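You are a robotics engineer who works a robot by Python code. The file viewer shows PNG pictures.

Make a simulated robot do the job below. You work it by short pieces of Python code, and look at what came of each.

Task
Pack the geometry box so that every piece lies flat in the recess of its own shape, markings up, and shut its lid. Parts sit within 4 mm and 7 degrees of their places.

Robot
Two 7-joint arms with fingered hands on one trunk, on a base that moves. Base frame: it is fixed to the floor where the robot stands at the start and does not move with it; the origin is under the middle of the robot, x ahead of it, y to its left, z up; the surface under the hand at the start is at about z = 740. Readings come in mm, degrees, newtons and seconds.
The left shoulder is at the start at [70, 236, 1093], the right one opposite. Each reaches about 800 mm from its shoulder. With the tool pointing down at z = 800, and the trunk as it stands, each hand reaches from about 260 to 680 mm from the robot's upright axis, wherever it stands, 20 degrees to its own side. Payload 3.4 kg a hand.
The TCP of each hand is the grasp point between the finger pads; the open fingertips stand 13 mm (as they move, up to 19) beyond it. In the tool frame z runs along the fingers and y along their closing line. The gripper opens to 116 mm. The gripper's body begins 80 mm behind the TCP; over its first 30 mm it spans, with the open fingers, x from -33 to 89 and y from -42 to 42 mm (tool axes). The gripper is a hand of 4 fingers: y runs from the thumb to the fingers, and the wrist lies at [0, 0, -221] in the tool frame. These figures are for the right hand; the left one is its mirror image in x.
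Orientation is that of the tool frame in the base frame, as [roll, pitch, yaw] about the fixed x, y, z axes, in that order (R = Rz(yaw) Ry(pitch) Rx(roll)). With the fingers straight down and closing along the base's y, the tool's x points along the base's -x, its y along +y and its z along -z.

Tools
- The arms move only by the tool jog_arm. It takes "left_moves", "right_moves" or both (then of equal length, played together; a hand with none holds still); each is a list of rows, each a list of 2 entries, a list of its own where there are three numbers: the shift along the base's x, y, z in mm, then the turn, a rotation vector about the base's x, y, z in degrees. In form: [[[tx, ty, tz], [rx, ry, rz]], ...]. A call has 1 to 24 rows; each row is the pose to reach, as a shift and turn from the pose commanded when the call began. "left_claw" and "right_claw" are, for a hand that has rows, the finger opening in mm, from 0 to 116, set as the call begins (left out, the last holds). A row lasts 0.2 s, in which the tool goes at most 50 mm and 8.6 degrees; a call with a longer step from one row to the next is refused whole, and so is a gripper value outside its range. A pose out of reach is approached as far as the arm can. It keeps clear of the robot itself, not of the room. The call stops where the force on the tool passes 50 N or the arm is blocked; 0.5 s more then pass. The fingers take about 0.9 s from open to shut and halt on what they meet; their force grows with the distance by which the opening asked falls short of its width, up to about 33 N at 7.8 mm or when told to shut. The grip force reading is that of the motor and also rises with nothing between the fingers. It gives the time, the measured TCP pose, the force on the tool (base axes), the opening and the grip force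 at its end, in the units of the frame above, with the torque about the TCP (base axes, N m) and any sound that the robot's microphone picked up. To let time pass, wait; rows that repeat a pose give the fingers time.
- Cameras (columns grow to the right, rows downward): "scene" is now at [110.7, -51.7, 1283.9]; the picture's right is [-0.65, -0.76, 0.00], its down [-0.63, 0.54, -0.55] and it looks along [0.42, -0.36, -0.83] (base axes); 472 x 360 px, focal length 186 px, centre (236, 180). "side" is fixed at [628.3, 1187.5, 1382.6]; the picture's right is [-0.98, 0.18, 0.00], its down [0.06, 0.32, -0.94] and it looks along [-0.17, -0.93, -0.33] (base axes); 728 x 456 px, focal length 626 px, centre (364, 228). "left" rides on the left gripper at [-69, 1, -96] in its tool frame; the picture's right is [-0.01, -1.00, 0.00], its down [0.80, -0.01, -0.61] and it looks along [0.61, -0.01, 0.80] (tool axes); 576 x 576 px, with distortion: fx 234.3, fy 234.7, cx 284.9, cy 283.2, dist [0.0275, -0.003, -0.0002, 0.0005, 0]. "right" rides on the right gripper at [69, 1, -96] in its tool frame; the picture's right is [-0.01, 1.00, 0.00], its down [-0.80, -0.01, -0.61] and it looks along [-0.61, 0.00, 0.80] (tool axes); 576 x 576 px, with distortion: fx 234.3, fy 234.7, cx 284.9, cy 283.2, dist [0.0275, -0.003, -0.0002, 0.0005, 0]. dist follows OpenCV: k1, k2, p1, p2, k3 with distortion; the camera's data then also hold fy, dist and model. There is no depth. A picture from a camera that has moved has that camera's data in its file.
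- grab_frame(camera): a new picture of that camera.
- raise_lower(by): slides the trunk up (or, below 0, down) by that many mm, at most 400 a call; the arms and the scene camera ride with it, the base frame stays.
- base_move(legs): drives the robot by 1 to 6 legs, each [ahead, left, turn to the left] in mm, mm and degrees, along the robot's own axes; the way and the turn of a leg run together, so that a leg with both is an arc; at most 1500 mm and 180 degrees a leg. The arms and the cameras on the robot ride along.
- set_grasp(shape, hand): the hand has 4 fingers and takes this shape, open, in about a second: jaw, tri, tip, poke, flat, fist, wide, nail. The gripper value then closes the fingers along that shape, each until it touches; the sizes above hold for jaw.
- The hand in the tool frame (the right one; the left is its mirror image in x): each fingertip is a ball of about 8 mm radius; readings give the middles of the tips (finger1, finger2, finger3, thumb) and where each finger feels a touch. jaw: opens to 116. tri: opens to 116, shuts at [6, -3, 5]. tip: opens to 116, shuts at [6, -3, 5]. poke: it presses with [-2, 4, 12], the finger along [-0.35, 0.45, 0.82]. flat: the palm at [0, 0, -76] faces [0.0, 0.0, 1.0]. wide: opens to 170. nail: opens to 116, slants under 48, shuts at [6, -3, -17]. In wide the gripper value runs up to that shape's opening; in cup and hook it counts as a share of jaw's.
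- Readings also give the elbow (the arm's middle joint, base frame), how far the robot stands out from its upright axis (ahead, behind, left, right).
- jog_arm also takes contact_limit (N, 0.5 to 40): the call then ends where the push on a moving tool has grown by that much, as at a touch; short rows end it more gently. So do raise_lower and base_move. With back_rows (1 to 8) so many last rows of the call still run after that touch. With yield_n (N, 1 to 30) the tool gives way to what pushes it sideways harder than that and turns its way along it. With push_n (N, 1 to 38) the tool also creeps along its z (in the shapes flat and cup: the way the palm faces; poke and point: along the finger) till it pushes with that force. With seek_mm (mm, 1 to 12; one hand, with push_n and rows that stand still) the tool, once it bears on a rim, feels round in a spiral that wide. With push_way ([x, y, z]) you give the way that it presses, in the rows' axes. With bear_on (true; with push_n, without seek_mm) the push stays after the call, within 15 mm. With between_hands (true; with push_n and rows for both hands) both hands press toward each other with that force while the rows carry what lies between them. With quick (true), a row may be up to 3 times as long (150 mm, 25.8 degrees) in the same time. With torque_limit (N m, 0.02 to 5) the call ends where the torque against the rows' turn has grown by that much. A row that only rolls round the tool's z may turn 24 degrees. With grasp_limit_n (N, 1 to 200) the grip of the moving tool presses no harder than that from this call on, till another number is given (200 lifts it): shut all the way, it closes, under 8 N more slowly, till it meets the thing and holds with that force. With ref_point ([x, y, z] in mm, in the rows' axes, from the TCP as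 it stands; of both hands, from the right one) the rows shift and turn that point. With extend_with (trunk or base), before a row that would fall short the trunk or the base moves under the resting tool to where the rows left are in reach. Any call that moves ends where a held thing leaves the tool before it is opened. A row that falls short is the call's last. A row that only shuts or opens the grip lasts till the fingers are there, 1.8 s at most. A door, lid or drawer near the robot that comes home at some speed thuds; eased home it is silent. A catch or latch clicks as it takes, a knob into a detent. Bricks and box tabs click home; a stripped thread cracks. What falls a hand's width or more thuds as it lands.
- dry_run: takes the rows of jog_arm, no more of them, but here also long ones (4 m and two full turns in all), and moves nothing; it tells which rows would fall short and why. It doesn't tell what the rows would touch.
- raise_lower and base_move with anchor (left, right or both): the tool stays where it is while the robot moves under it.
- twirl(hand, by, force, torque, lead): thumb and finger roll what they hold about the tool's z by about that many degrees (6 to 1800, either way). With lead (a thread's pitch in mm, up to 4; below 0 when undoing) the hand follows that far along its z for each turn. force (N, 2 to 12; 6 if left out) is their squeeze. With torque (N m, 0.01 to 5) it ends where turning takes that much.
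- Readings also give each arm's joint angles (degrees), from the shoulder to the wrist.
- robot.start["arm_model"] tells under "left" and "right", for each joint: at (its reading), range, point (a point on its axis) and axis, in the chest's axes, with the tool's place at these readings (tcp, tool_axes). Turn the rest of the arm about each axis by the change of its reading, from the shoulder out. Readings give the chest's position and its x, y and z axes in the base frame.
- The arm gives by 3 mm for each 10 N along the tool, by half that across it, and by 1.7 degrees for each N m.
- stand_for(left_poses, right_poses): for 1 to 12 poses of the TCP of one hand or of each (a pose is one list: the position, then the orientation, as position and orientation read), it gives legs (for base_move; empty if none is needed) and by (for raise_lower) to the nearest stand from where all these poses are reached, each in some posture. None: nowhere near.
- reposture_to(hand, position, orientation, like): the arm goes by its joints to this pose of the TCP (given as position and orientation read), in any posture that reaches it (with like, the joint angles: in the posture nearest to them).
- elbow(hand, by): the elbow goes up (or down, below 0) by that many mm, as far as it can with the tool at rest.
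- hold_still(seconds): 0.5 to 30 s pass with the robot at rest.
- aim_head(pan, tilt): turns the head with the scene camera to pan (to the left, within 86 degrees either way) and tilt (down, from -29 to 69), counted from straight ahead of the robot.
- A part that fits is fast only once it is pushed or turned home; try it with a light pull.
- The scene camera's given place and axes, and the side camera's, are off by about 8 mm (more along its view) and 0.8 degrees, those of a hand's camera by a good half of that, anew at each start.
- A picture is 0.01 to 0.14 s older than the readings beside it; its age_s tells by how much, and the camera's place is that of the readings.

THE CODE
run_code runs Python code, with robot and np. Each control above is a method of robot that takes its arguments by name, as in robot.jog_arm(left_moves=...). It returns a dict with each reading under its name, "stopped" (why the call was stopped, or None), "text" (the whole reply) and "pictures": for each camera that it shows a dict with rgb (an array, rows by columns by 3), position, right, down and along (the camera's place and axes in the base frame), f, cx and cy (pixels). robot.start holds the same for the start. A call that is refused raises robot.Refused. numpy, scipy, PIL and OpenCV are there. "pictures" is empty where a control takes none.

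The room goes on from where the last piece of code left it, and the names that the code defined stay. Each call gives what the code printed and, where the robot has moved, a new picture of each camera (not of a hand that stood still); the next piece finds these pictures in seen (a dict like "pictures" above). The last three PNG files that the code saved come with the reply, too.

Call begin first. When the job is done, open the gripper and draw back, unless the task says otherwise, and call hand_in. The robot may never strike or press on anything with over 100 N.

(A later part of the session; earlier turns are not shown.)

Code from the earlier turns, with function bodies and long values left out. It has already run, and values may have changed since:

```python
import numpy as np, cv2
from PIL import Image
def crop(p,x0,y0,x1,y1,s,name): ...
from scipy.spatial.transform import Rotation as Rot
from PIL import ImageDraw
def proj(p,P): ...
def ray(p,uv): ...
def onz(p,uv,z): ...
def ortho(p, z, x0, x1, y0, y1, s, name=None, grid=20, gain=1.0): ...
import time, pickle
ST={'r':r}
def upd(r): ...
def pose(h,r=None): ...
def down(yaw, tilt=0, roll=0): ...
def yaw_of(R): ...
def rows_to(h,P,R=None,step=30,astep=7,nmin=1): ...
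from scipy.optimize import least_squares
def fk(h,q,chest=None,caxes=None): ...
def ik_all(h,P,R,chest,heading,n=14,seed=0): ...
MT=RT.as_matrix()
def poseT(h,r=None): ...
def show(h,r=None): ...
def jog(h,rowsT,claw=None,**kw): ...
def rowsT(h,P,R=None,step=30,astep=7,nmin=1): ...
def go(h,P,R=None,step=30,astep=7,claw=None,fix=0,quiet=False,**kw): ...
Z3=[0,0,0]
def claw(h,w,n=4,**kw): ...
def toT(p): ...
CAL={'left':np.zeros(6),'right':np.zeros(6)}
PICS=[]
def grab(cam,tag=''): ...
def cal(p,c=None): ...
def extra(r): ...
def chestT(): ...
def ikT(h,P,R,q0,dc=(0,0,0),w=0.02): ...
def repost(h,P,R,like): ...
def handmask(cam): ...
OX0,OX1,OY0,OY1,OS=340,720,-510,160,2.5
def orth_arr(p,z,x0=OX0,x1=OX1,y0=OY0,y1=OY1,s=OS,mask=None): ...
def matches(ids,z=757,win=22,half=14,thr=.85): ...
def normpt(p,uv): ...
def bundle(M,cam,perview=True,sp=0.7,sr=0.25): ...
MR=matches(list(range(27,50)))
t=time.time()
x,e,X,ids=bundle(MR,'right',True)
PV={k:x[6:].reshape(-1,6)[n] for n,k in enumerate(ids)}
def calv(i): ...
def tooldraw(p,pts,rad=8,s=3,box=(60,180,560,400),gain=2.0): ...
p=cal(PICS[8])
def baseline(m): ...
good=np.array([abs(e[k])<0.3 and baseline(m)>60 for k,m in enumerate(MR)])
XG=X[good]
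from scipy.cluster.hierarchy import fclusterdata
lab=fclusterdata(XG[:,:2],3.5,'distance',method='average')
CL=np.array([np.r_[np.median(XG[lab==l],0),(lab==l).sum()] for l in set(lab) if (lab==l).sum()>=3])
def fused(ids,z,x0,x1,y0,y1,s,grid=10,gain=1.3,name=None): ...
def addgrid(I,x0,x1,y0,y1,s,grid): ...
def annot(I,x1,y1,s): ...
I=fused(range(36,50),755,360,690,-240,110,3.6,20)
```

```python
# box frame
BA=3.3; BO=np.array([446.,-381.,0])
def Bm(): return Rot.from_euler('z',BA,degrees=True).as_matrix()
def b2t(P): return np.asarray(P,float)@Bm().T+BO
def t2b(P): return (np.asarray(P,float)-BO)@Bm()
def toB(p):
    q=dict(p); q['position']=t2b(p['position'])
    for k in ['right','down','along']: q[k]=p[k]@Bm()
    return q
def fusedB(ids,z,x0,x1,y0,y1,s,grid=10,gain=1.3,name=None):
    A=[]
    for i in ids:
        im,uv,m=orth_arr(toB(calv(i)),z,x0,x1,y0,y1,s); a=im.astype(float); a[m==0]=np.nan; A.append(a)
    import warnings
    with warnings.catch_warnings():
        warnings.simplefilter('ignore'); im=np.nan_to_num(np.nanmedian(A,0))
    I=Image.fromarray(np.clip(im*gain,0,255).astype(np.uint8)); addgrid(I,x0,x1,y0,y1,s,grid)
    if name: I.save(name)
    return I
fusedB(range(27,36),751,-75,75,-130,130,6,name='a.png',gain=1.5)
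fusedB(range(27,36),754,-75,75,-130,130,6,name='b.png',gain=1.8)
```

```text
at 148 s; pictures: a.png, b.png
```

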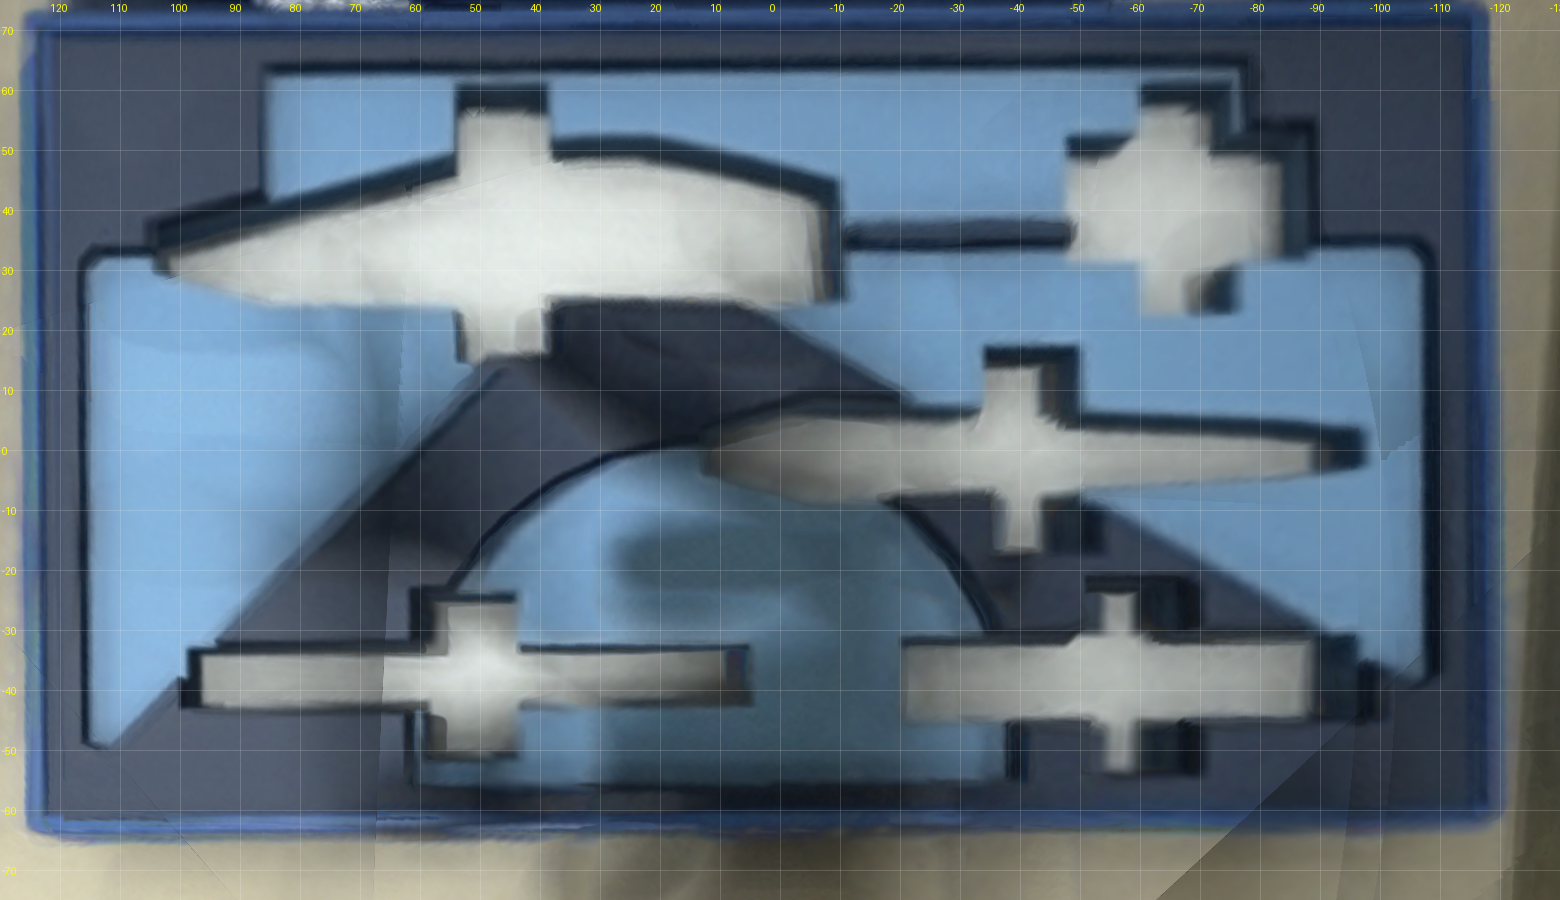

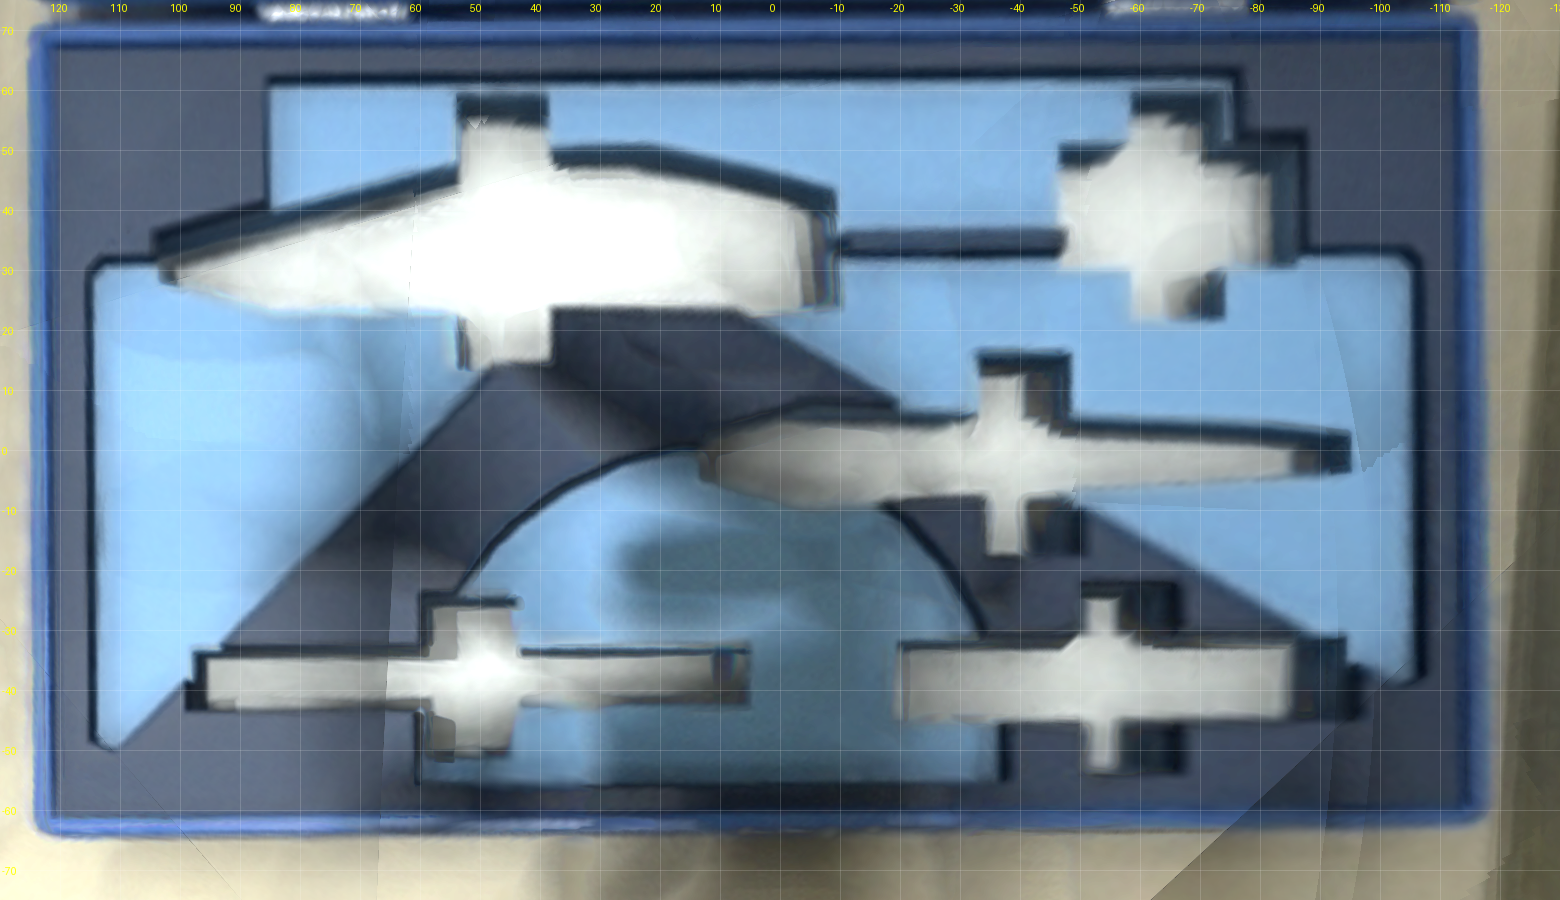

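```python
BA=3.5
def mf(h='right'):
    r=ST['r']; k=h+'_mean force'
    return (MT.T@np.array(r[k] if k in r else r[h+'_ft_force'])).round(2)
def tips(h='right'): return np.array(ST['r'][h+'_fingertips'])
claw('right',12)
go('right',(505,-88,800),down(180),step=20)
go('right',(505,-88,764),down(180),step=10,fix=1)
def descend(h,dz,lim=2.0,step=1.0,d=(0,0,-1),**kw):
    n=int(min(24,np.ceil(dz/step))); d=np.array(d,float)
    return jog(h,[[d*dz*(i+1)/n,Z3] for i in range(n)],None,contact_limit=lim,**kw)
def still(h,n=3): return jog(h,[[Z3,Z3]]*n)
r=descend('right',12,2.0); show('right'); print(r['text'])
r=still('right'); show('right'); print(mf(),tips())
```

```text
right p [506.  -87.8 801.9] yaw -179.9 z [-0.     0.007 -1.   ] F [ 0.8 -0.5  0.2] w 11.5 gf 0.0 q [ 64  52 -79 106  72 -84 -36] elb [ 305. -320. 1059.] stop None
right p [505.9 -88.3 763.7] yaw 179.7 z [-0.003  0.004 -1.   ] F [-0.8  0.1  0. ] w 11.5 gf 0.1 q [ 60  50 -81 102  68 -80 -36] elb [ 305. -309. 1048.] stop None
  > right_touch: [-, [-20.2, 14.0, 14.2], [-18.8, -14.6, 13.3], -]
  > stopped in row 8 (right hand): the force on the tool changed by as much as was asked; the commanded pose now lies on the row's line, as far along as the tool got
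right p [505.6 -87.3 758.7] yaw 179.7 z [-0.002  0.002 -1.   ] F [-1.2  0.3  2.3] w 11.8 gf 0.0 q [ 60  50 -81 102  68 -80 -37] elb [ 304. -311. 1047.] stop stopped in row 8 (right hand): the force on the tool changed by as much as was asked; the commanded pose now lies on the row's line, as far along as the tool got
time: 160.7
left_position: [491.3, 239.4, 982.0]
left_orientation: [-179.9, -0.5, -172.9]
left_ft_force: [0.6, -0.7, 0.3]
left_ft_torque: [-0.01, -0.02, 0.01]
left_gripper_width: 115.9
left_gripper_force: 0.0
left_shape: jaw
left_fingertips: [[-19.2, 65.4, 4.8], [19.2, 65.8, 5.3], [19.0, -65.5, 4.5], [-18.6, -66.4, 5.0]]
left_joint angles: [95.9, 68.5, -83.7, 128.9, -80.5, 97.7, -8.8]
left_elbow: [378.6, 521.5, 1154.5]
right_position: [471.3, -202.9, 758.7]
right_orientation: [179.9, -0.1, 166.2]
right_ft_force: [-1.1, 0.6, 2.3]
right_ft_torque: [-0.01, -0.01, -0.04]
right_gripper_width: 11.8
right_gripper_force: 0.0
right_shape: jaw
right_fingertips: [[19.0, 14.5, 3.7], [-18.5, 13.6, 5.3], [-18.8, -14.3, 5.6], [18.4, -14.4, 5.1]]
right_touch: [-, [-20.2, 14.0, 14.2], [-18.8, -14.6, 13.3], -]
right_joint angles: [59.7, 49.6, -81.1, 101.9, 68.0, -79.9, -36.6]
right_elbow: [222.6, -373.5, 1046.6]
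right joints allow a turn about the tool's z of: [260.0, -140.0]
trunk travel left (down, up): [-649.0, 291.0]
robot x, y, heading: [79.1, 95.1, -13.0]
stands out: [497.0, 263.0, 545.0, 494.0]
chest position: [84.6, 97.2, 1142.2]
chest axes: [[0.9739, -0.2269, -0.0022], [0.2269, 0.9739, -0.0002], [0.0022, -0.0003, 1.0]]
head pan, tilt: [-22.1, 58.0]
stopped in row 8 (right hand): the force on the tool changed by as much as was asked; the commanded pose now lies on the row's line, as far along as the tool got
  > right_touch: [-, -, [-18.9, -15.0, 14.1], -]
right p [505.7 -87.2 758.7] yaw 179.7 z [-0.002  0.002 -1.   ] F [-0.5  0.5  1.7] w 12.0 gf 0.0 q [ 60  50 -81 102  68 -80 -37] elb [ 304. -311. 1047.] stop None
[-0.43 -0.45  1.55] [[ 19.   14.5   3.7]
 [-18.5  13.6   5.3]
 [-18.8 -14.3   5.6]
 [ 18.4 -14.4   5.1]]
at 161 s; pictures: scene, right, side
```

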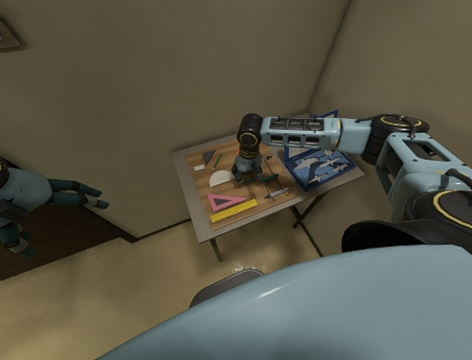

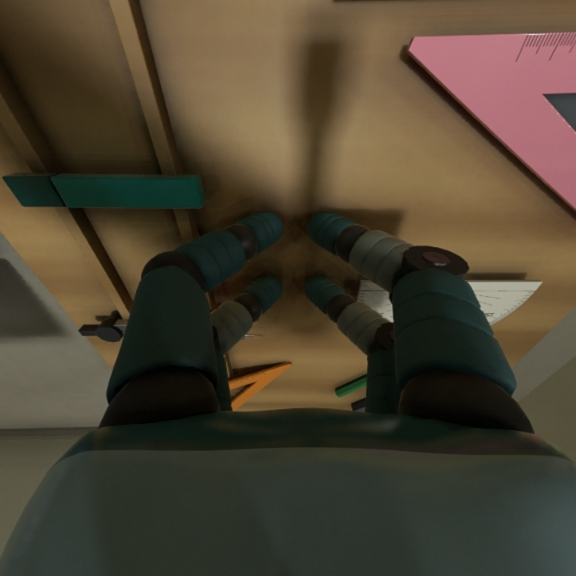

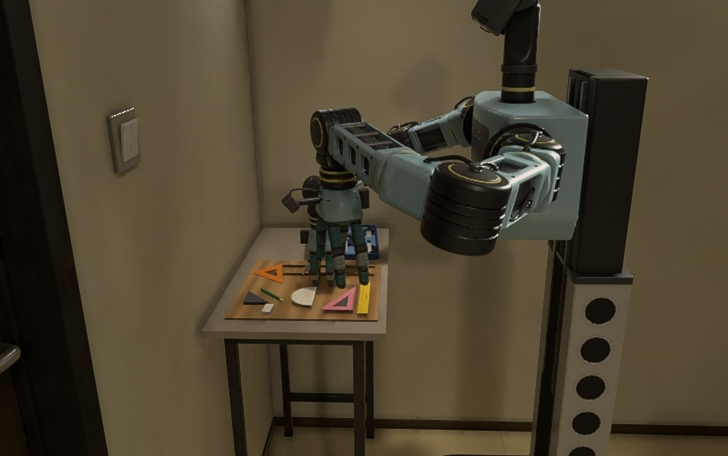

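```python
grab('right','touch')
r=jog('right',[[Z3,Z3]]*4,None,push_n=5); show('right'); print(mf())
for k in range(3):
    r=jog('right',[[[-1.0*(i+1),0,0],Z3] for i in range(3)],None,push_n=5); show('right')
r=still('right'); print(mf())
go('right',(505,-88,775),down(180),step=10)
r=upd(robot.set_grasp(shape='nail',hand='right')); extra(r)
```

```text
> right_touch: [-, [-18.1, 14.4, 13.8], [-17.9, -14.9, 13.7], [17.9, -15.4, 13.6]]
right p [505.5 -87.3 758.5] yaw 179.8 z [ 0.002  0.002 -1.   ] F [0.  0.3 5.9] w 12.6 gf 0.0 q [ 60  50 -81 102  68 -80 -37] elb [ 304. -311. 1046.] stop None
[0.52 0.22 3.79]
  > right_touch: [-, -, [-19.7, -14.8, 13.9], [19.3, -13.6, 13.7]]
right p [502.3 -88.9 759.7] yaw 179.8 z [-0.003  0.    -1.   ] F [2.2 0.2 6.4] w 10.9 gf 0.1 q [ 60  50 -81 102  68 -80 -36] elb [ 302. -312. 1046.] stop None
  > right_touch: [-, [-18.8, 15.3, 14.7], [-19.3, -14.6, 14.3], [14.0, -15.4, 14.0]]
right p [499.  -88.8 760.9] yaw 179.6 z [ 0.  0. -1.] F [ 1.6 -0.7  4.7] w 13.1 gf 0.1 q [ 59  50 -81 103  68 -80 -36] elb [ 302. -312. 1048.] stop None
  > right_touch: [-, -, [-19.9, -15.0, 13.8], [17.7, -14.9, 14.3]]
right p [495.9 -88.5 759.4] yaw 179.8 z [-0.003  0.002 -1.   ] F [ 1.  -0.3  3.8] w 11.5 gf 0.1 q [ 59  51 -81 104  68 -80 -36] elb [ 300. -313. 1046.] stop None
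  > right_touch: [-, -, [-19.1, -15.7, 14.4], [17.5, -15.4, 13.6]]
[ 1.   -0.08  3.47]
right p [504.9 -87.9 773.9] yaw 179.7 z [-0.003  0.004 -1.   ] F [ 0.2 -0.7  1.2] w 12.0 gf 0.1 q [ 61  50 -80 103  69 -82 -36] elb [ 302. -314. 1051.] stop None
at 169 s; pictures: scene, right, side
```

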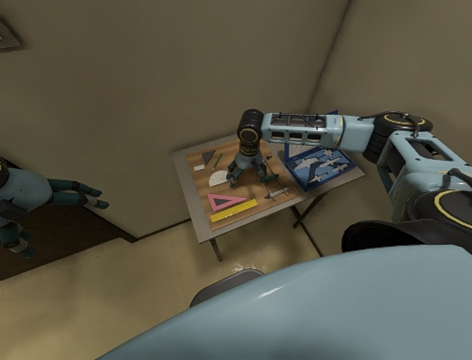

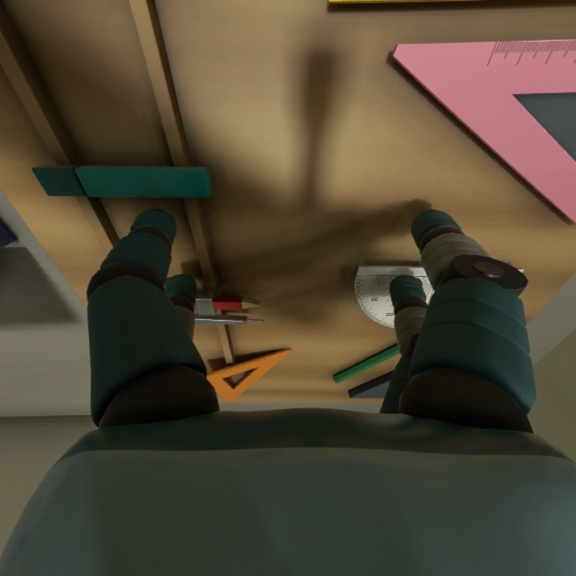

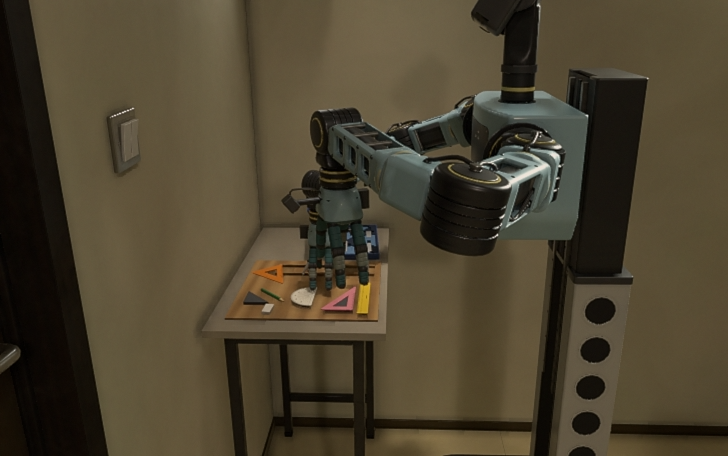

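```python
go('right',(505,-88,800),down(180),step=15)
claw('right',20,5)
go('right',(505,-88,745),down(180),step=10,contact_limit=3)
r=descend('right',16,2.0); show('right'); print(tips())
r=jog('right',[[Z3,Z3]]*4,None,push_n=3); show('right'); print(mf(),tips())
p=grab('right','nail'); crop(p,100,180,560,400,3,'a.png')
go('right',(505,-88,790),down(180),step=15)
```

```text
right p [506.3 -88.8 799.4] yaw -179.7 z [ 0.005  0.002 -1.   ] F [-0.3  0.  -0.4] w 115.8 gf 0.0 q [ 63  51 -78 106  71 -85 -36] elb [ 301. -318. 1059.] stop None
right p [503.7 -87.6 744.7] yaw 179.8 z [ 0.002 -0.    -1.   ] F [-0.   0.2 -0.4] w 20.0 gf 0.1 q [ 58  49 -81 101  66 -79 -37] elb [ 300. -308. 1038.] stop None
  > right_touch: [-, [-17.8, 16.5, -8.0], -, [20.3, -16.6, -7.5]]
  > stopped in row 11 (right hand): the force on the tool changed by as much as was asked; the commanded pose now lies on the row's line, as far along as the tool got
right p [503.7 -87.4 737.4] yaw 179.8 z [ 0.002 -0.    -1.   ] F [0.7 0.7 1.1] w 20.1 gf 0.1 q [ 57  48 -81 100  65 -78 -37] elb [ 304. -305. 1037.] stop stopped in row 11 (right hand): the force on the tool changed by as much as was asked; the commanded pose now lies on the row's line, as far along as the tool got
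[[ 19.   17.3 -17. ]
 [-19.5  17.7 -17.2]
 [-18.7 -18.1 -18.1]
 [ 19.6 -17.9 -17.5]]
  > right_touch: [[19.9, 15.3, -9.5], [-17.4, 16.2, -8.1], [-18.5, -16.2, -8.5], [19.7, -16.1, -8.3]]
right p [503.5 -87.  737.2] yaw 179.8 z [ 0.002 -0.002 -1.   ] F [ 0.5 -0.8  4. ] w 20.4 gf 0.0 q [ 57  48 -81 100  65 -78 -37] elb [ 304. -305. 1037.] stop None
[ 0.24 -0.52  2.18] [[ 18.7  17.7 -17.9]
 [-19.2  17.7 -17.6]
 [-18.7 -18.1 -18.1]
 [ 19.2 -17.7 -18.4]]
right p [503.8 -87.9 787.5] yaw -179.8 z [-0.005  0.002 -1.   ] F [ 0.9  0.6 -0.6] w 20.2 gf 0.0 q [ 61  51 -78 105  70 -84 -37] elb [ 302. -315. 1053.] stop None
at 180 s; pictures: scene, right, side, a.png
```

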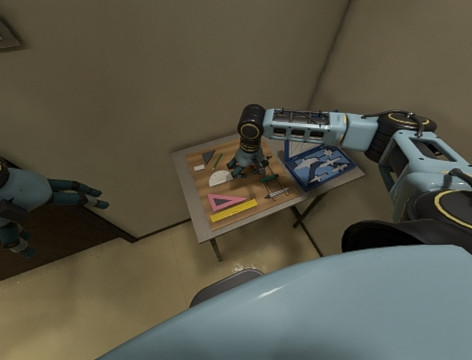

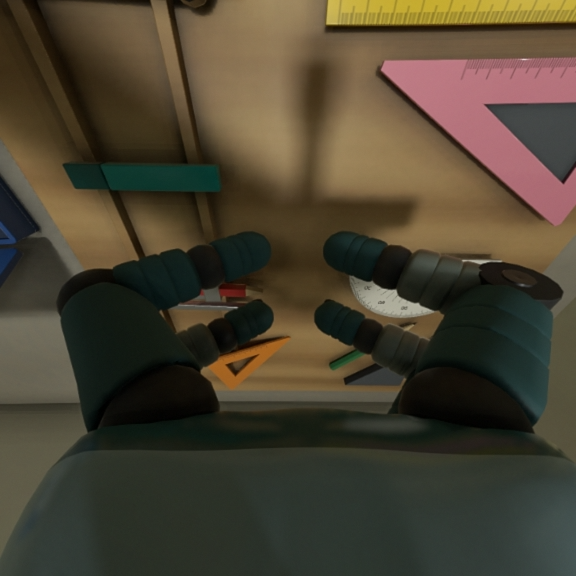

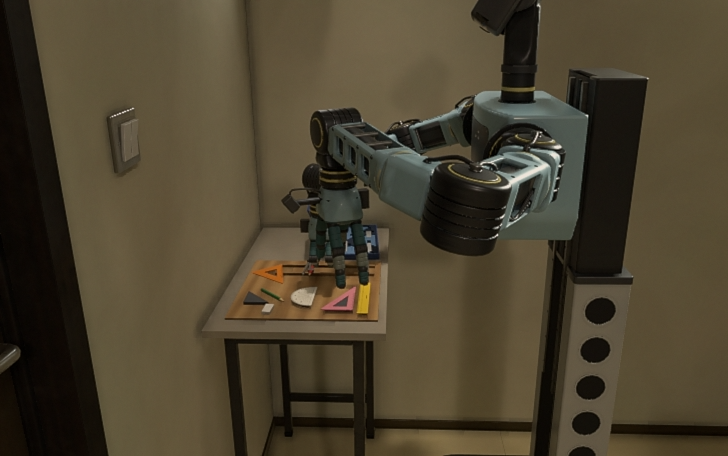

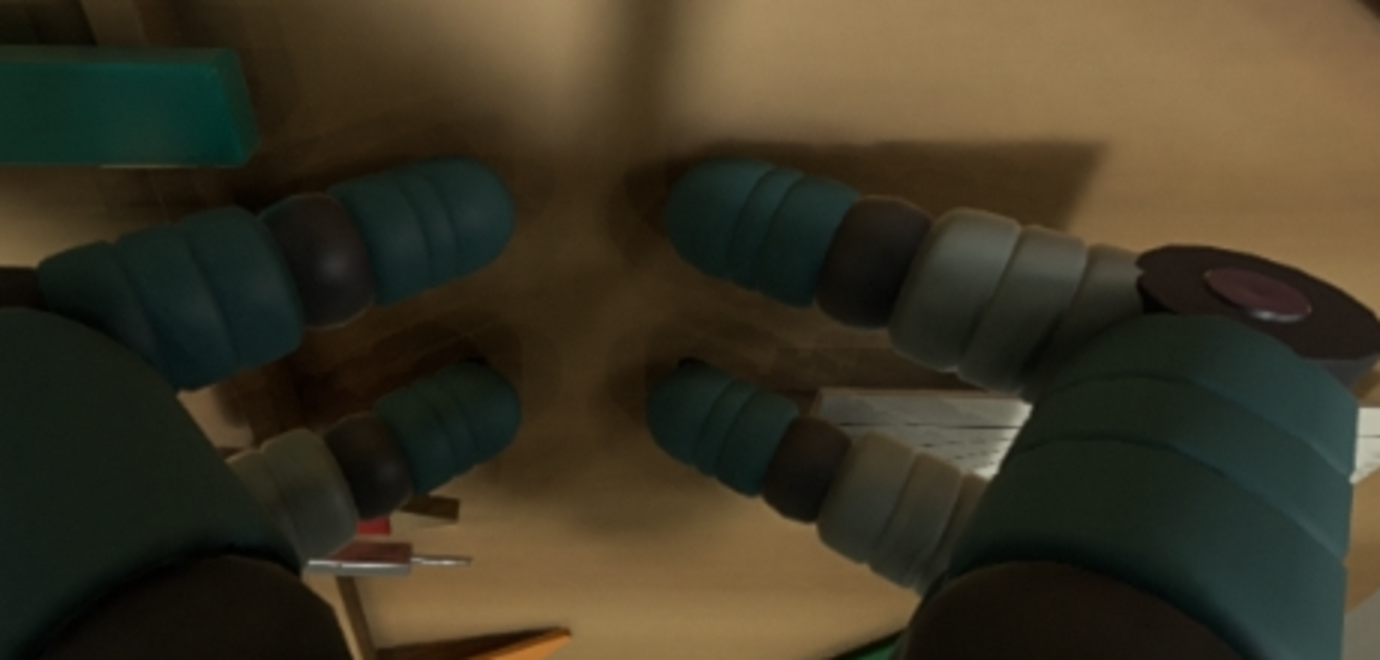

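```python
def sweep(ids,u,v,hw,zs,s=3,hw2=None,verbose=False):
    hw2=hw2 or hw; best=[]
    for z in zs:
        A=[]
        for i in ids:
            im,uv,m=orth_arr(calv(i),z,u-hw,u+hw,v-hw2,v+hw2,s)
            if m.min()==0: A.append(None); continue
            f=np.log(im.astype(np.float32)+12); f=cv2.GaussianBlur(f,(0,0),1)-cv2.GaussianBlur(f,(0,0),6); f=f-f.mean((0,1)); A.append(f/np.linalg.norm(f))
        best.append(A)
    ok=[k for k in range(len(ids)) if all(b[k] is not None for b in best)]
    sc=np.array([np.linalg.norm(np.mean([b[k] for k in ok],0)) for b in best]) if ok else np.zeros(len(zs))
    return round(float(zs[sc.argmax()]),2), round(float(sc.max()),2), [ids[k] for k in ok]
zs=np.arange(736,762,.5)
mat=list(range(36,50))
print('mat near edge',sweep(mat,372,-60,8,zs,hw2=20))
print('mat left edge',sweep(mat,520,86,20,zs,hw2=7))
print('mat near right corner',sweep(mat+[27,28],372,-231,8,zs))
print('protractor',sweep(mat,540,-3,15,zs))
print('ruler',sweep(mat,408,-10,7,zs,hw2=30))
print('rail',sweep(mat,505,-139,12,zs,hw2=6))
print('case',sweep(mat,469,-183,5,zs,hw2=6))
print('eraser',sweep(mat,615,57,12,zs,hw2=22))
```

```text
mat near edge (743.0, 0.88, [41, 42, 45, 46, 47, 48])
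mat left edge (747.0, 0.93, [42, 43, 47])
mat near right corner (743.0, 0.89, [36, 45, 27])
protractor (753.5, 0.89, [39, 40, 42, 43, 44, 46, 47, 48, 49])
ruler (754.0, 0.81, [40, 41, 42, 45, 47, 49])
rail (750.5, 0.8, [36, 37, 40, 43, 44, 45, 46, 47, 48])
case (759.0, 0.84, [36, 37, 44, 45, 46])
eraser (751.0, 0.96, [43, 49])
at 180 s; pictures: none, as the robot has not moved
```

```python
p=PICS[41]; A=np.stack([p['right'],p['down'],p['along']],1)
CAL['right']=CAL['right'].copy(); CAL['right'][:3]+=A.T@np.array([0,0,2.2]); p=cal(PICS[41]); print(p['R'].inv().apply(p['position']-p['tcp']))
ZM=745.2; ZS=753.2; ZT=756.2
import warnings; warnings.simplefilter('ignore')
def stackB(ids,z,x0=-75,x1=80,y0=-130,y1=135,s=6):
    A=[]
    for i in ids:
        im,uv,m=orth_arr(toB(calv(i)),z,x0,x1,y0,y1,s); a=im.astype(np.float32); a[m==0]=np.nan; A.append(a)
    return np.array(A)
def drawpoly(I,pts,x1,y1,s,col=(255,0,0),close=True):
    D=ImageDraw.Draw(I); q=[((y1-v)*s-.5,(x1-u)*s-.5) for u,v in np.array(pts)[:,:2]]
    D.line(q+(q[:1] if close else []),fill=col,width=1)
def rect(u0,u1,v0,v1): return np.array([[u0,v0],[u0,v1],[u1,v1],[u1,v0]],float)
ims=[]
for i in [28,29,31,32]:
    I=fusedB([i],ZS,-65,25,-115,10,6,gain=1.6); ims.append(np.array(I))
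Image.fromarray(np.vstack([np.hstack(ims[:2]),np.hstack(ims[2:])])).save('a.png')
```

```text
[ 64.59502061  -4.72969104 -97.37802846]
at 180 s; pictures: a.png
```

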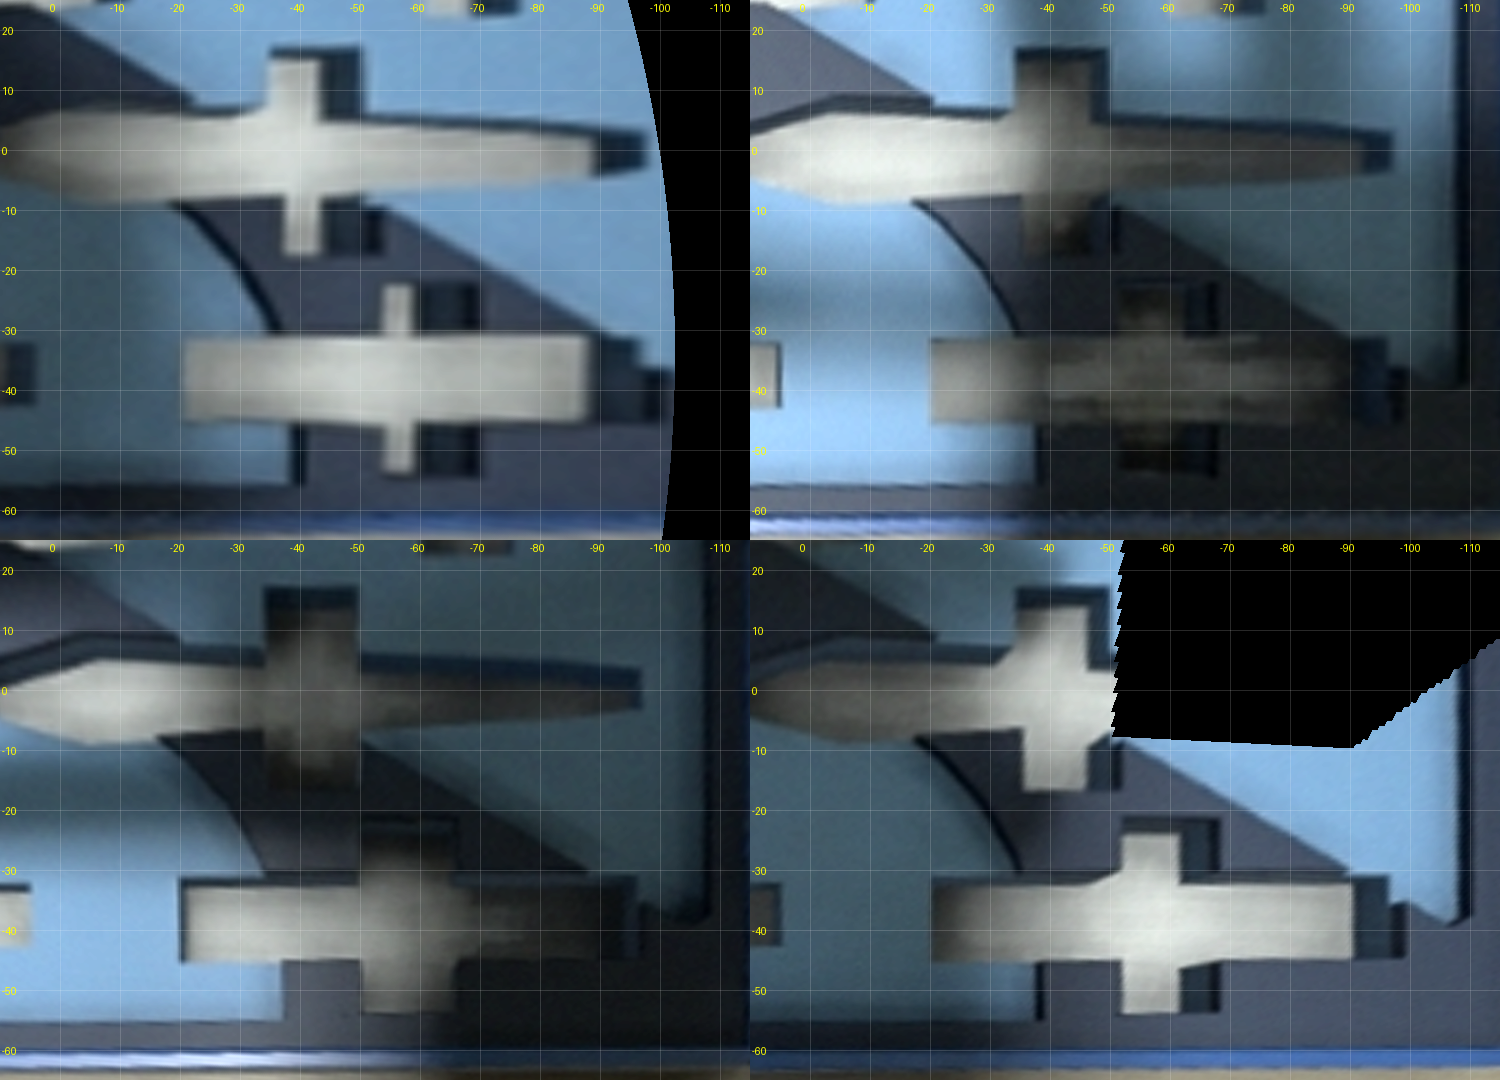

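```python
a=fused(mat,760.5,455,485,-230,-100,9,gain=1.4)
b=fused(mat,757.5,390,420,-230,-100,9,gain=1.2)
c=fused(mat,759,530,572,-230,-100,9,gain=1.4)
Image.fromarray(np.vstack([np.array(c),np.array(a),np.array(b)])).save('a.png')
```

```text
at 180 s; pictures: a.png
```

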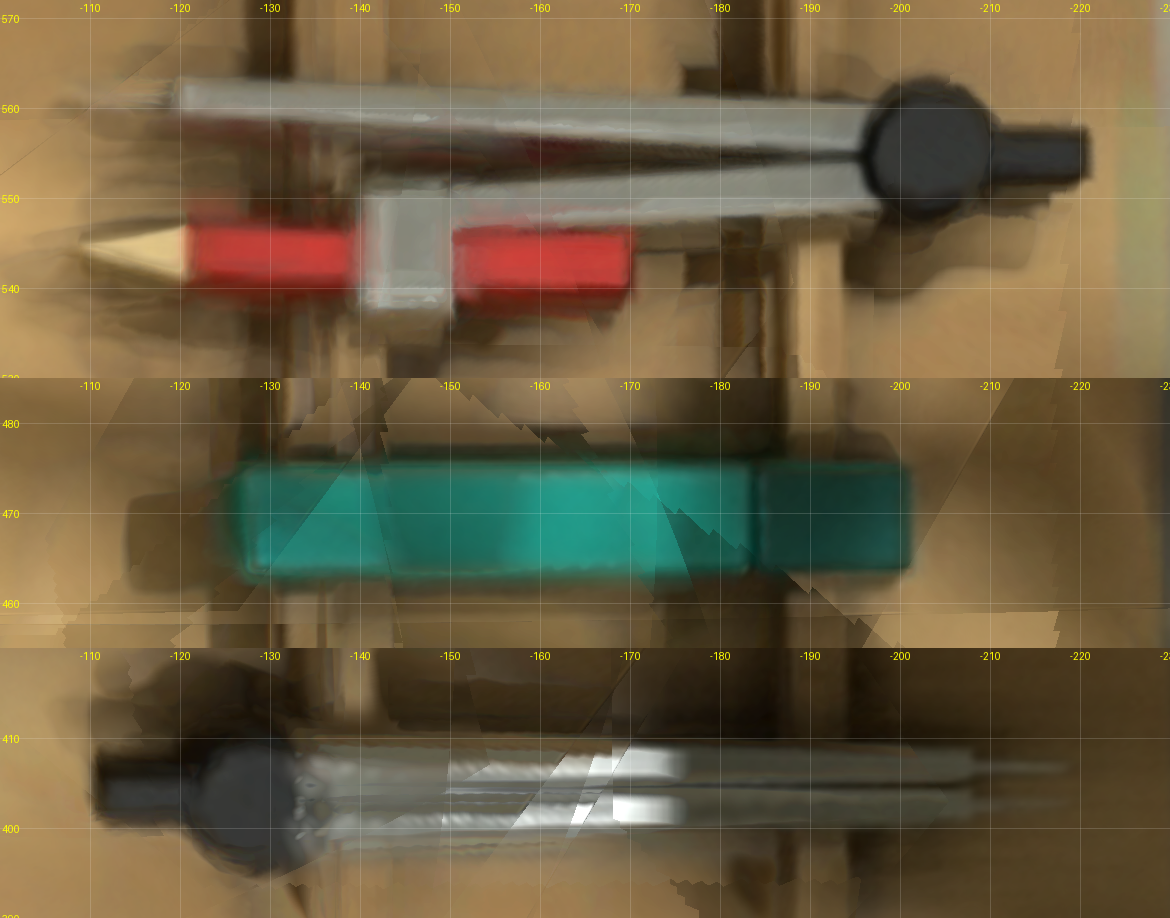

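```python
def err(h,P,R):
    p,R0=poseT(h); return np.array(P,float)-p, (R*R0.inv()).as_rotvec(degrees=True)
def fine(h,P,R,tol=0.4,atol=0.25,n=5,gain=0.8,quiet=False,**kw):
    for i in range(n):
        d,a=err(h,P,R)
        if abs(d[:2]).max()<tol and abs(d[2])<2*tol and abs(a).max()<atol: break
        r=jog(h,[[d*gain,a*gain]]*2,None,**kw)
        if r['stopped']: break
    d,a=err(h,P,R)
    if not quiet: print('  fine',i,d.round(2),a.round(2))
def mv(P,R,step=20,h='right',**kw):
    r=go(h,P,R,step=step,quiet=True,**kw)
    if not r['stopped']: fine(h,P,R,**kw)
    show(h); return ST['r']
go('right',(490,-110,830),down(150),step=20)
r=upd(robot.set_grasp(shape='jaw',hand='right'))
claw('right',28,5)
go('right',(469.6,-164.3,810),down(90),step=20)
mv((469.6,-164.3,782),down(90),step=10)
p=grab('right','case_pre')
I=ortho(p,760.8,440,500,-215,-105,10,None,10,1.4); drawpoly(I,rect(463.6,475.6,-201.3,-127),500,-105,10); I.save('a.png')
```

```text
right p [ 490.2 -110.7  834.8] yaw 150.1 z [-0. -0. -1.] F [-0.8 -1.6  0. ] w 20.2 gf 0.1 q [ 61  57 -72 112  73 -90  -7] elb [ 286. -336. 1068.] stop None
right p [ 472.  -164.6  808.4] yaw 89.9 z [-0.003  0.002 -1.   ] F [ 0.2  0.4 -0.6] w 27.0 gf 0.0 q [ 55  67 -70 115  73 -84  46] elb [ 240. -364. 1074.] stop None
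  fine 4 [-0.37  0.54  0.4 ] [ 0.1  0.2 -0.3]
right p [ 470.  -164.8  781.6] yaw 90.3 z [ 0.003 -0.002 -1.   ] F [-0.4 -0.6  0.4] w 27.0 gf 0.1 q [ 52  66 -71 113  70 -80  46] elb [ 243. -360. 1067.] stop None
at 192 s; pictures: scene, right, side, a.png
```

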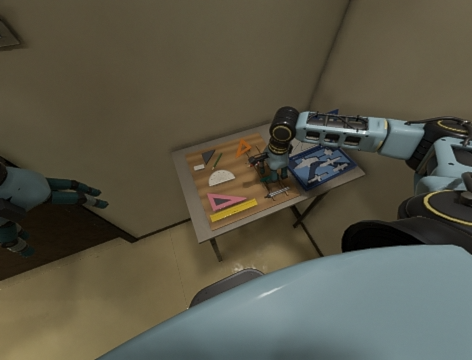

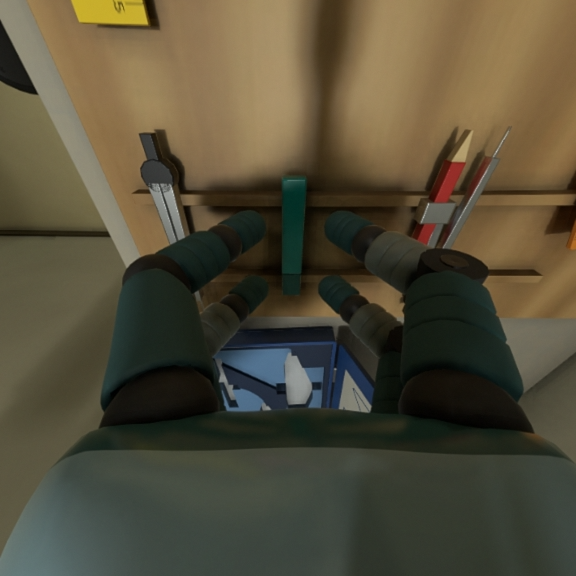

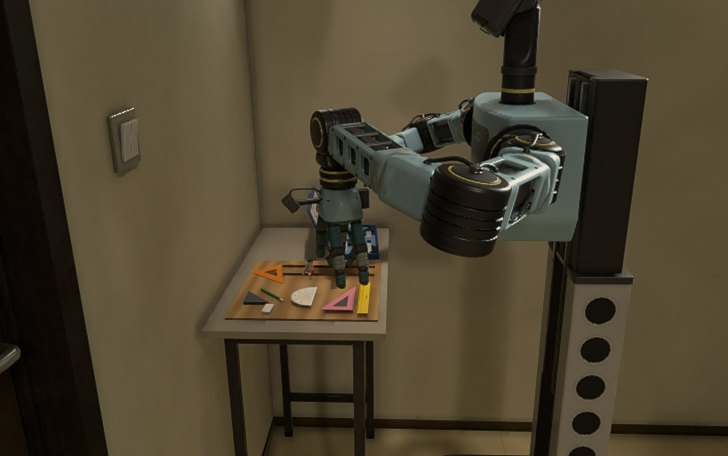

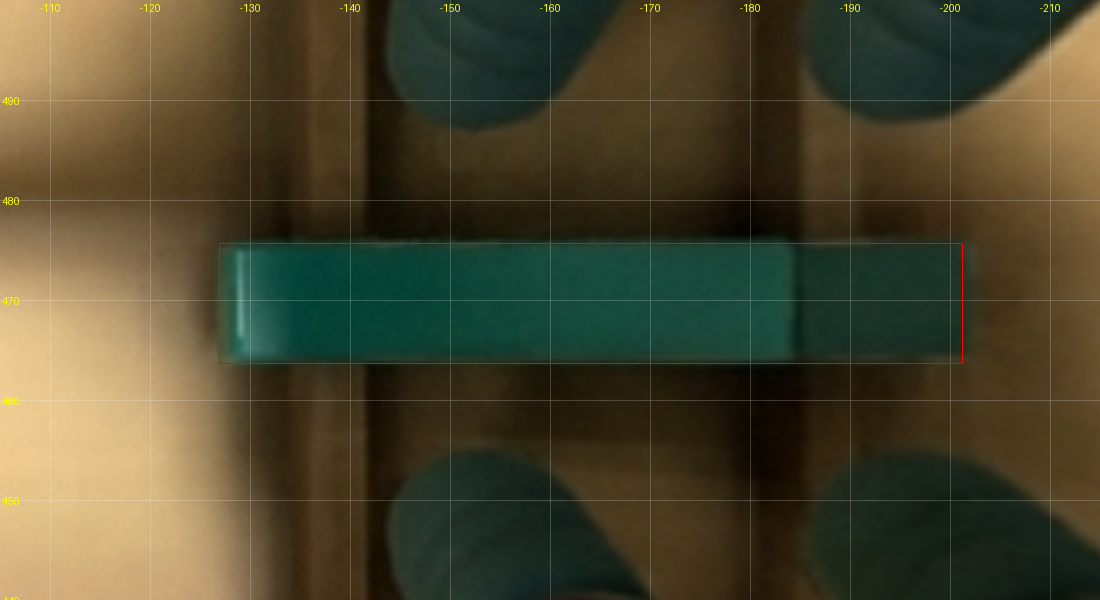

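```python
def drawpoly(I,pts,x1,y1,s,col=(255,0,255),close=True,dot=True):
    D=ImageDraw.Draw(I); q=np.array([((y1-v)*s-.5,(x1-u)*s-.5) for u,v in np.array(pts)[:,:2]])
    q=np.vstack([q,q[:1]]) if close else q
    for a,b in zip(q[:-1],q[1:]):
        n=max(1,int(np.linalg.norm(b-a)/9))
        for t in np.arange(n+1)/n:
            c=a+(b-a)*t; D.rectangle([round(c[0])-1,round(c[1])-1,round(c[0])+1,round(c[1])+1],fill=col)
mv((469.7,-164.5,768.5),down(90.2),step=4,contact_limit=3)
r=claw('right',0,1,grasp_limit_n=6); show('right'); print(tips())
r=still('right',4); show('right'); print(tips(),mf())
G=poseT('right')
p=grab('right','case_grip')
r=jog('right',[[[0,0,z],Z3] for z in (2,5,10,16,22,28)]); show('right')
p2=grab('right','case_up')
def toTool(p):
    q=dict(p); Ri=p['R'].inv(); F=down(90).as_matrix()   # view as if tool were at yaw 90 at the origin
    M=F@Ri.as_matrix(); q['position']=M@(p['position']-p['tcp'])
    for k in ['right','down','along']: q[k]=M@p[k]
    return q
a=ortho(toTool(p),761-G[0][2],-25,25,-55,55,10,None,10,1.5); b=ortho(toTool(p2),761-G[0][2],-25,25,-55,55,10,None,10,1.5)
Image.fromarray(np.vstack([np.array(a),np.array(b)])).save('a.png')
```

```text
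> right_touch: [-, -, -, [22.5, -24.6, 13.9]]
  fine 4 [-0.27  2.09 -0.5 ] [-0.   0.1 -0.1]
right p [ 470.  -166.6  769. ] yaw 90.3 z [ 0.002  0.    -1.   ] F [ 0.7 -0.   0.8] w 27.0 gf 0.1 q [ 51  66 -72 112  68 -79  46] elb [ 244. -359. 1055.] stop None
  > right_touch: [[18.8, 7.0, 7.4], [-17.8, 4.8, 7.9], [-19.3, -7.1, 7.7], [18.0, -4.8, 7.6]]
right p [ 470.  -166.5  769.4] yaw 90.3 z [ 0.002  0.    -1.   ] F [-0.5 -0.1  2.1] w 6.3 gf 5.2 q [ 51  66 -72 112  68 -79  46] elb [ 244. -359. 1055.] stop None
[[ 18.6  12.7   5.5]
 [-19.4  10.5   5. ]
 [-18.7 -12.4   4.2]
 [ 18.5 -10.7   4.1]]
  > right_touch: [-, -, -, [18.4, -3.1, 7.9]]
right p [ 469.6 -165.3  771.6] yaw 90.2 z [-0.003 -0.    -1.   ] F [-0.2  0.1  9.2] w 3.2 gf 6.6 q [ 51  66 -72 111  69 -80  45] elb [ 243. -358. 1059.] stop None
[[ 19.2   7.    3.3]
 [-19.2   5.2   3.4]
 [-19.8  -8.2   1.3]
 [ 18.4  -6.    3.1]] [ 0.2  -0.18  8.02]
  > stopped in row 5 (right hand): the held thing left the tool; the commanded pose is now the measured one
right p [ 469.5 -164.7  777.9] yaw 90.2 z [-0.007 -0.004 -1.   ] F [-0.5 -0.1 -0.5] w 0.6 gf 6.3 q [ 51  66 -71 112  70 -81  46] elb [ 243. -359. 1061.] stop stopped in row 5 (right hand): the held thing left the tool; the commanded pose is now the measured one
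at 200 s; pictures: scene, right, side, a.png
```

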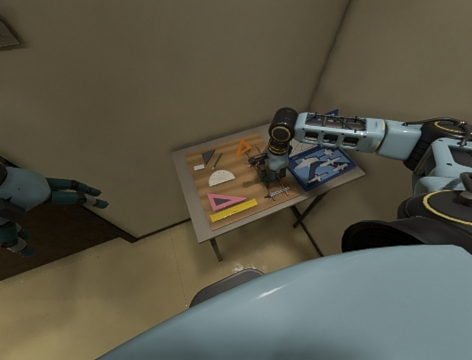

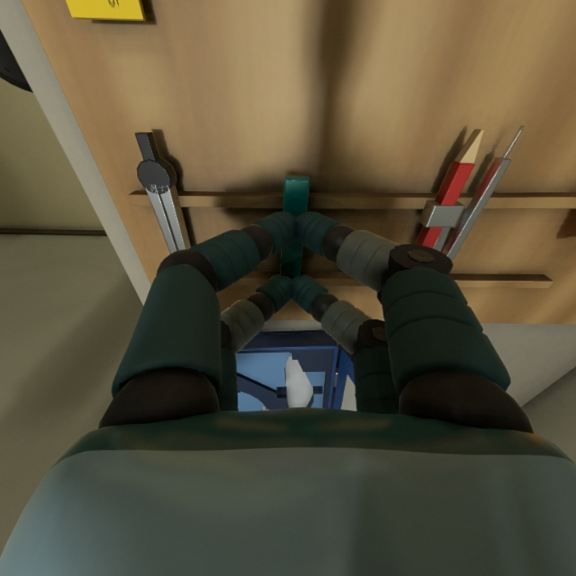

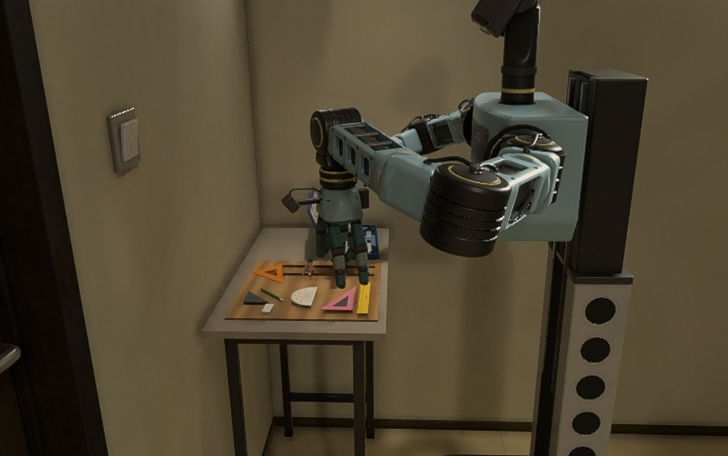

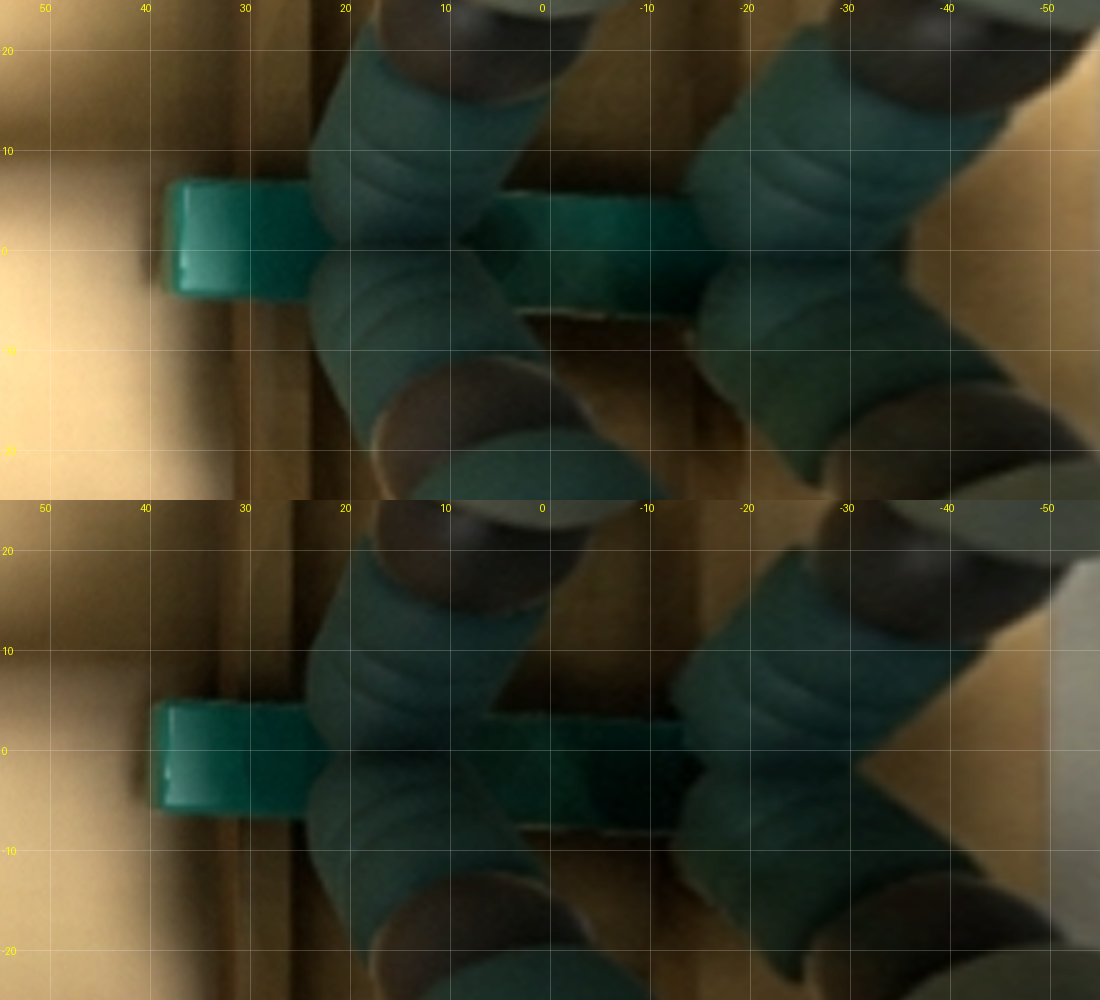

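```python
go('right',(469.6,-164.3,795),down(90),step=10)
claw('right',40,4,grasp_limit_n=200)
def onplane_x(p,uv,x):
    d=p['R'].inv().apply(ray(p,uv)); c=p['R'].inv().apply(p['position']-p['tcp'])
    return (c+d*((x-c[0])/d[:,0])[:,None]).round(1)
pn=[cal(q) for q in PICS if q['tag']=='nail'][0]
f=lambda a:np.array(a)/3+[100,180]
print(onplane_x(pn,f([[735,215],[872,262],[980,300],[445,220],[320,260],[200,300]]),19))
print(onplane_x(pn,f([[700,410],[803,468],[890,515],[468,410],[368,465],[290,505]]),-19))
print(onplane_x(pn,f([[1258,293]]),31))
print(onplane_x(pn,f([[683,360],[483,360]]),-15))
crop(pn,230,280,360,350,10,'a.png')
im=np.array(Image.open('a.png')).astype(float); Image.fromarray(np.clip(im*3.2,0,255).astype(np.uint8)).save('a.png')
```

```text
right p [ 470.2 -164.2  794.6] yaw 90.2 z [ 0.002  0.003 -1.   ] F [-0.4 -0.5  0.5] w 0.1 gf 6.3 q [ 52  67 -70 114  71 -82  46] elb [ 242. -361. 1067.] stop None
[[ 19.   18.  -20.9]
 [ 19.   31.8 -31.6]
 [ 19.   40.8 -38.8]
 [ 19.  -19.2 -22.4]
 [ 19.  -32.6 -31.7]
 [ 19.  -43.4 -39.5]]
[[-19.   18.8 -18.7]
 [-19.   32.4 -30.6]
 [-19.   42.3 -38.8]
 [-19.  -19.3 -19. ]
 [-19.  -33.3 -30.5]
 [-19.  -42.8 -37.7]]
[[ 31.   51.  -53.7]]
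[[-15.   16.7 -10.9]
 [-15.  -17.3 -11.2]]
at 203 s; pictures: scene, right, side, a.png
```

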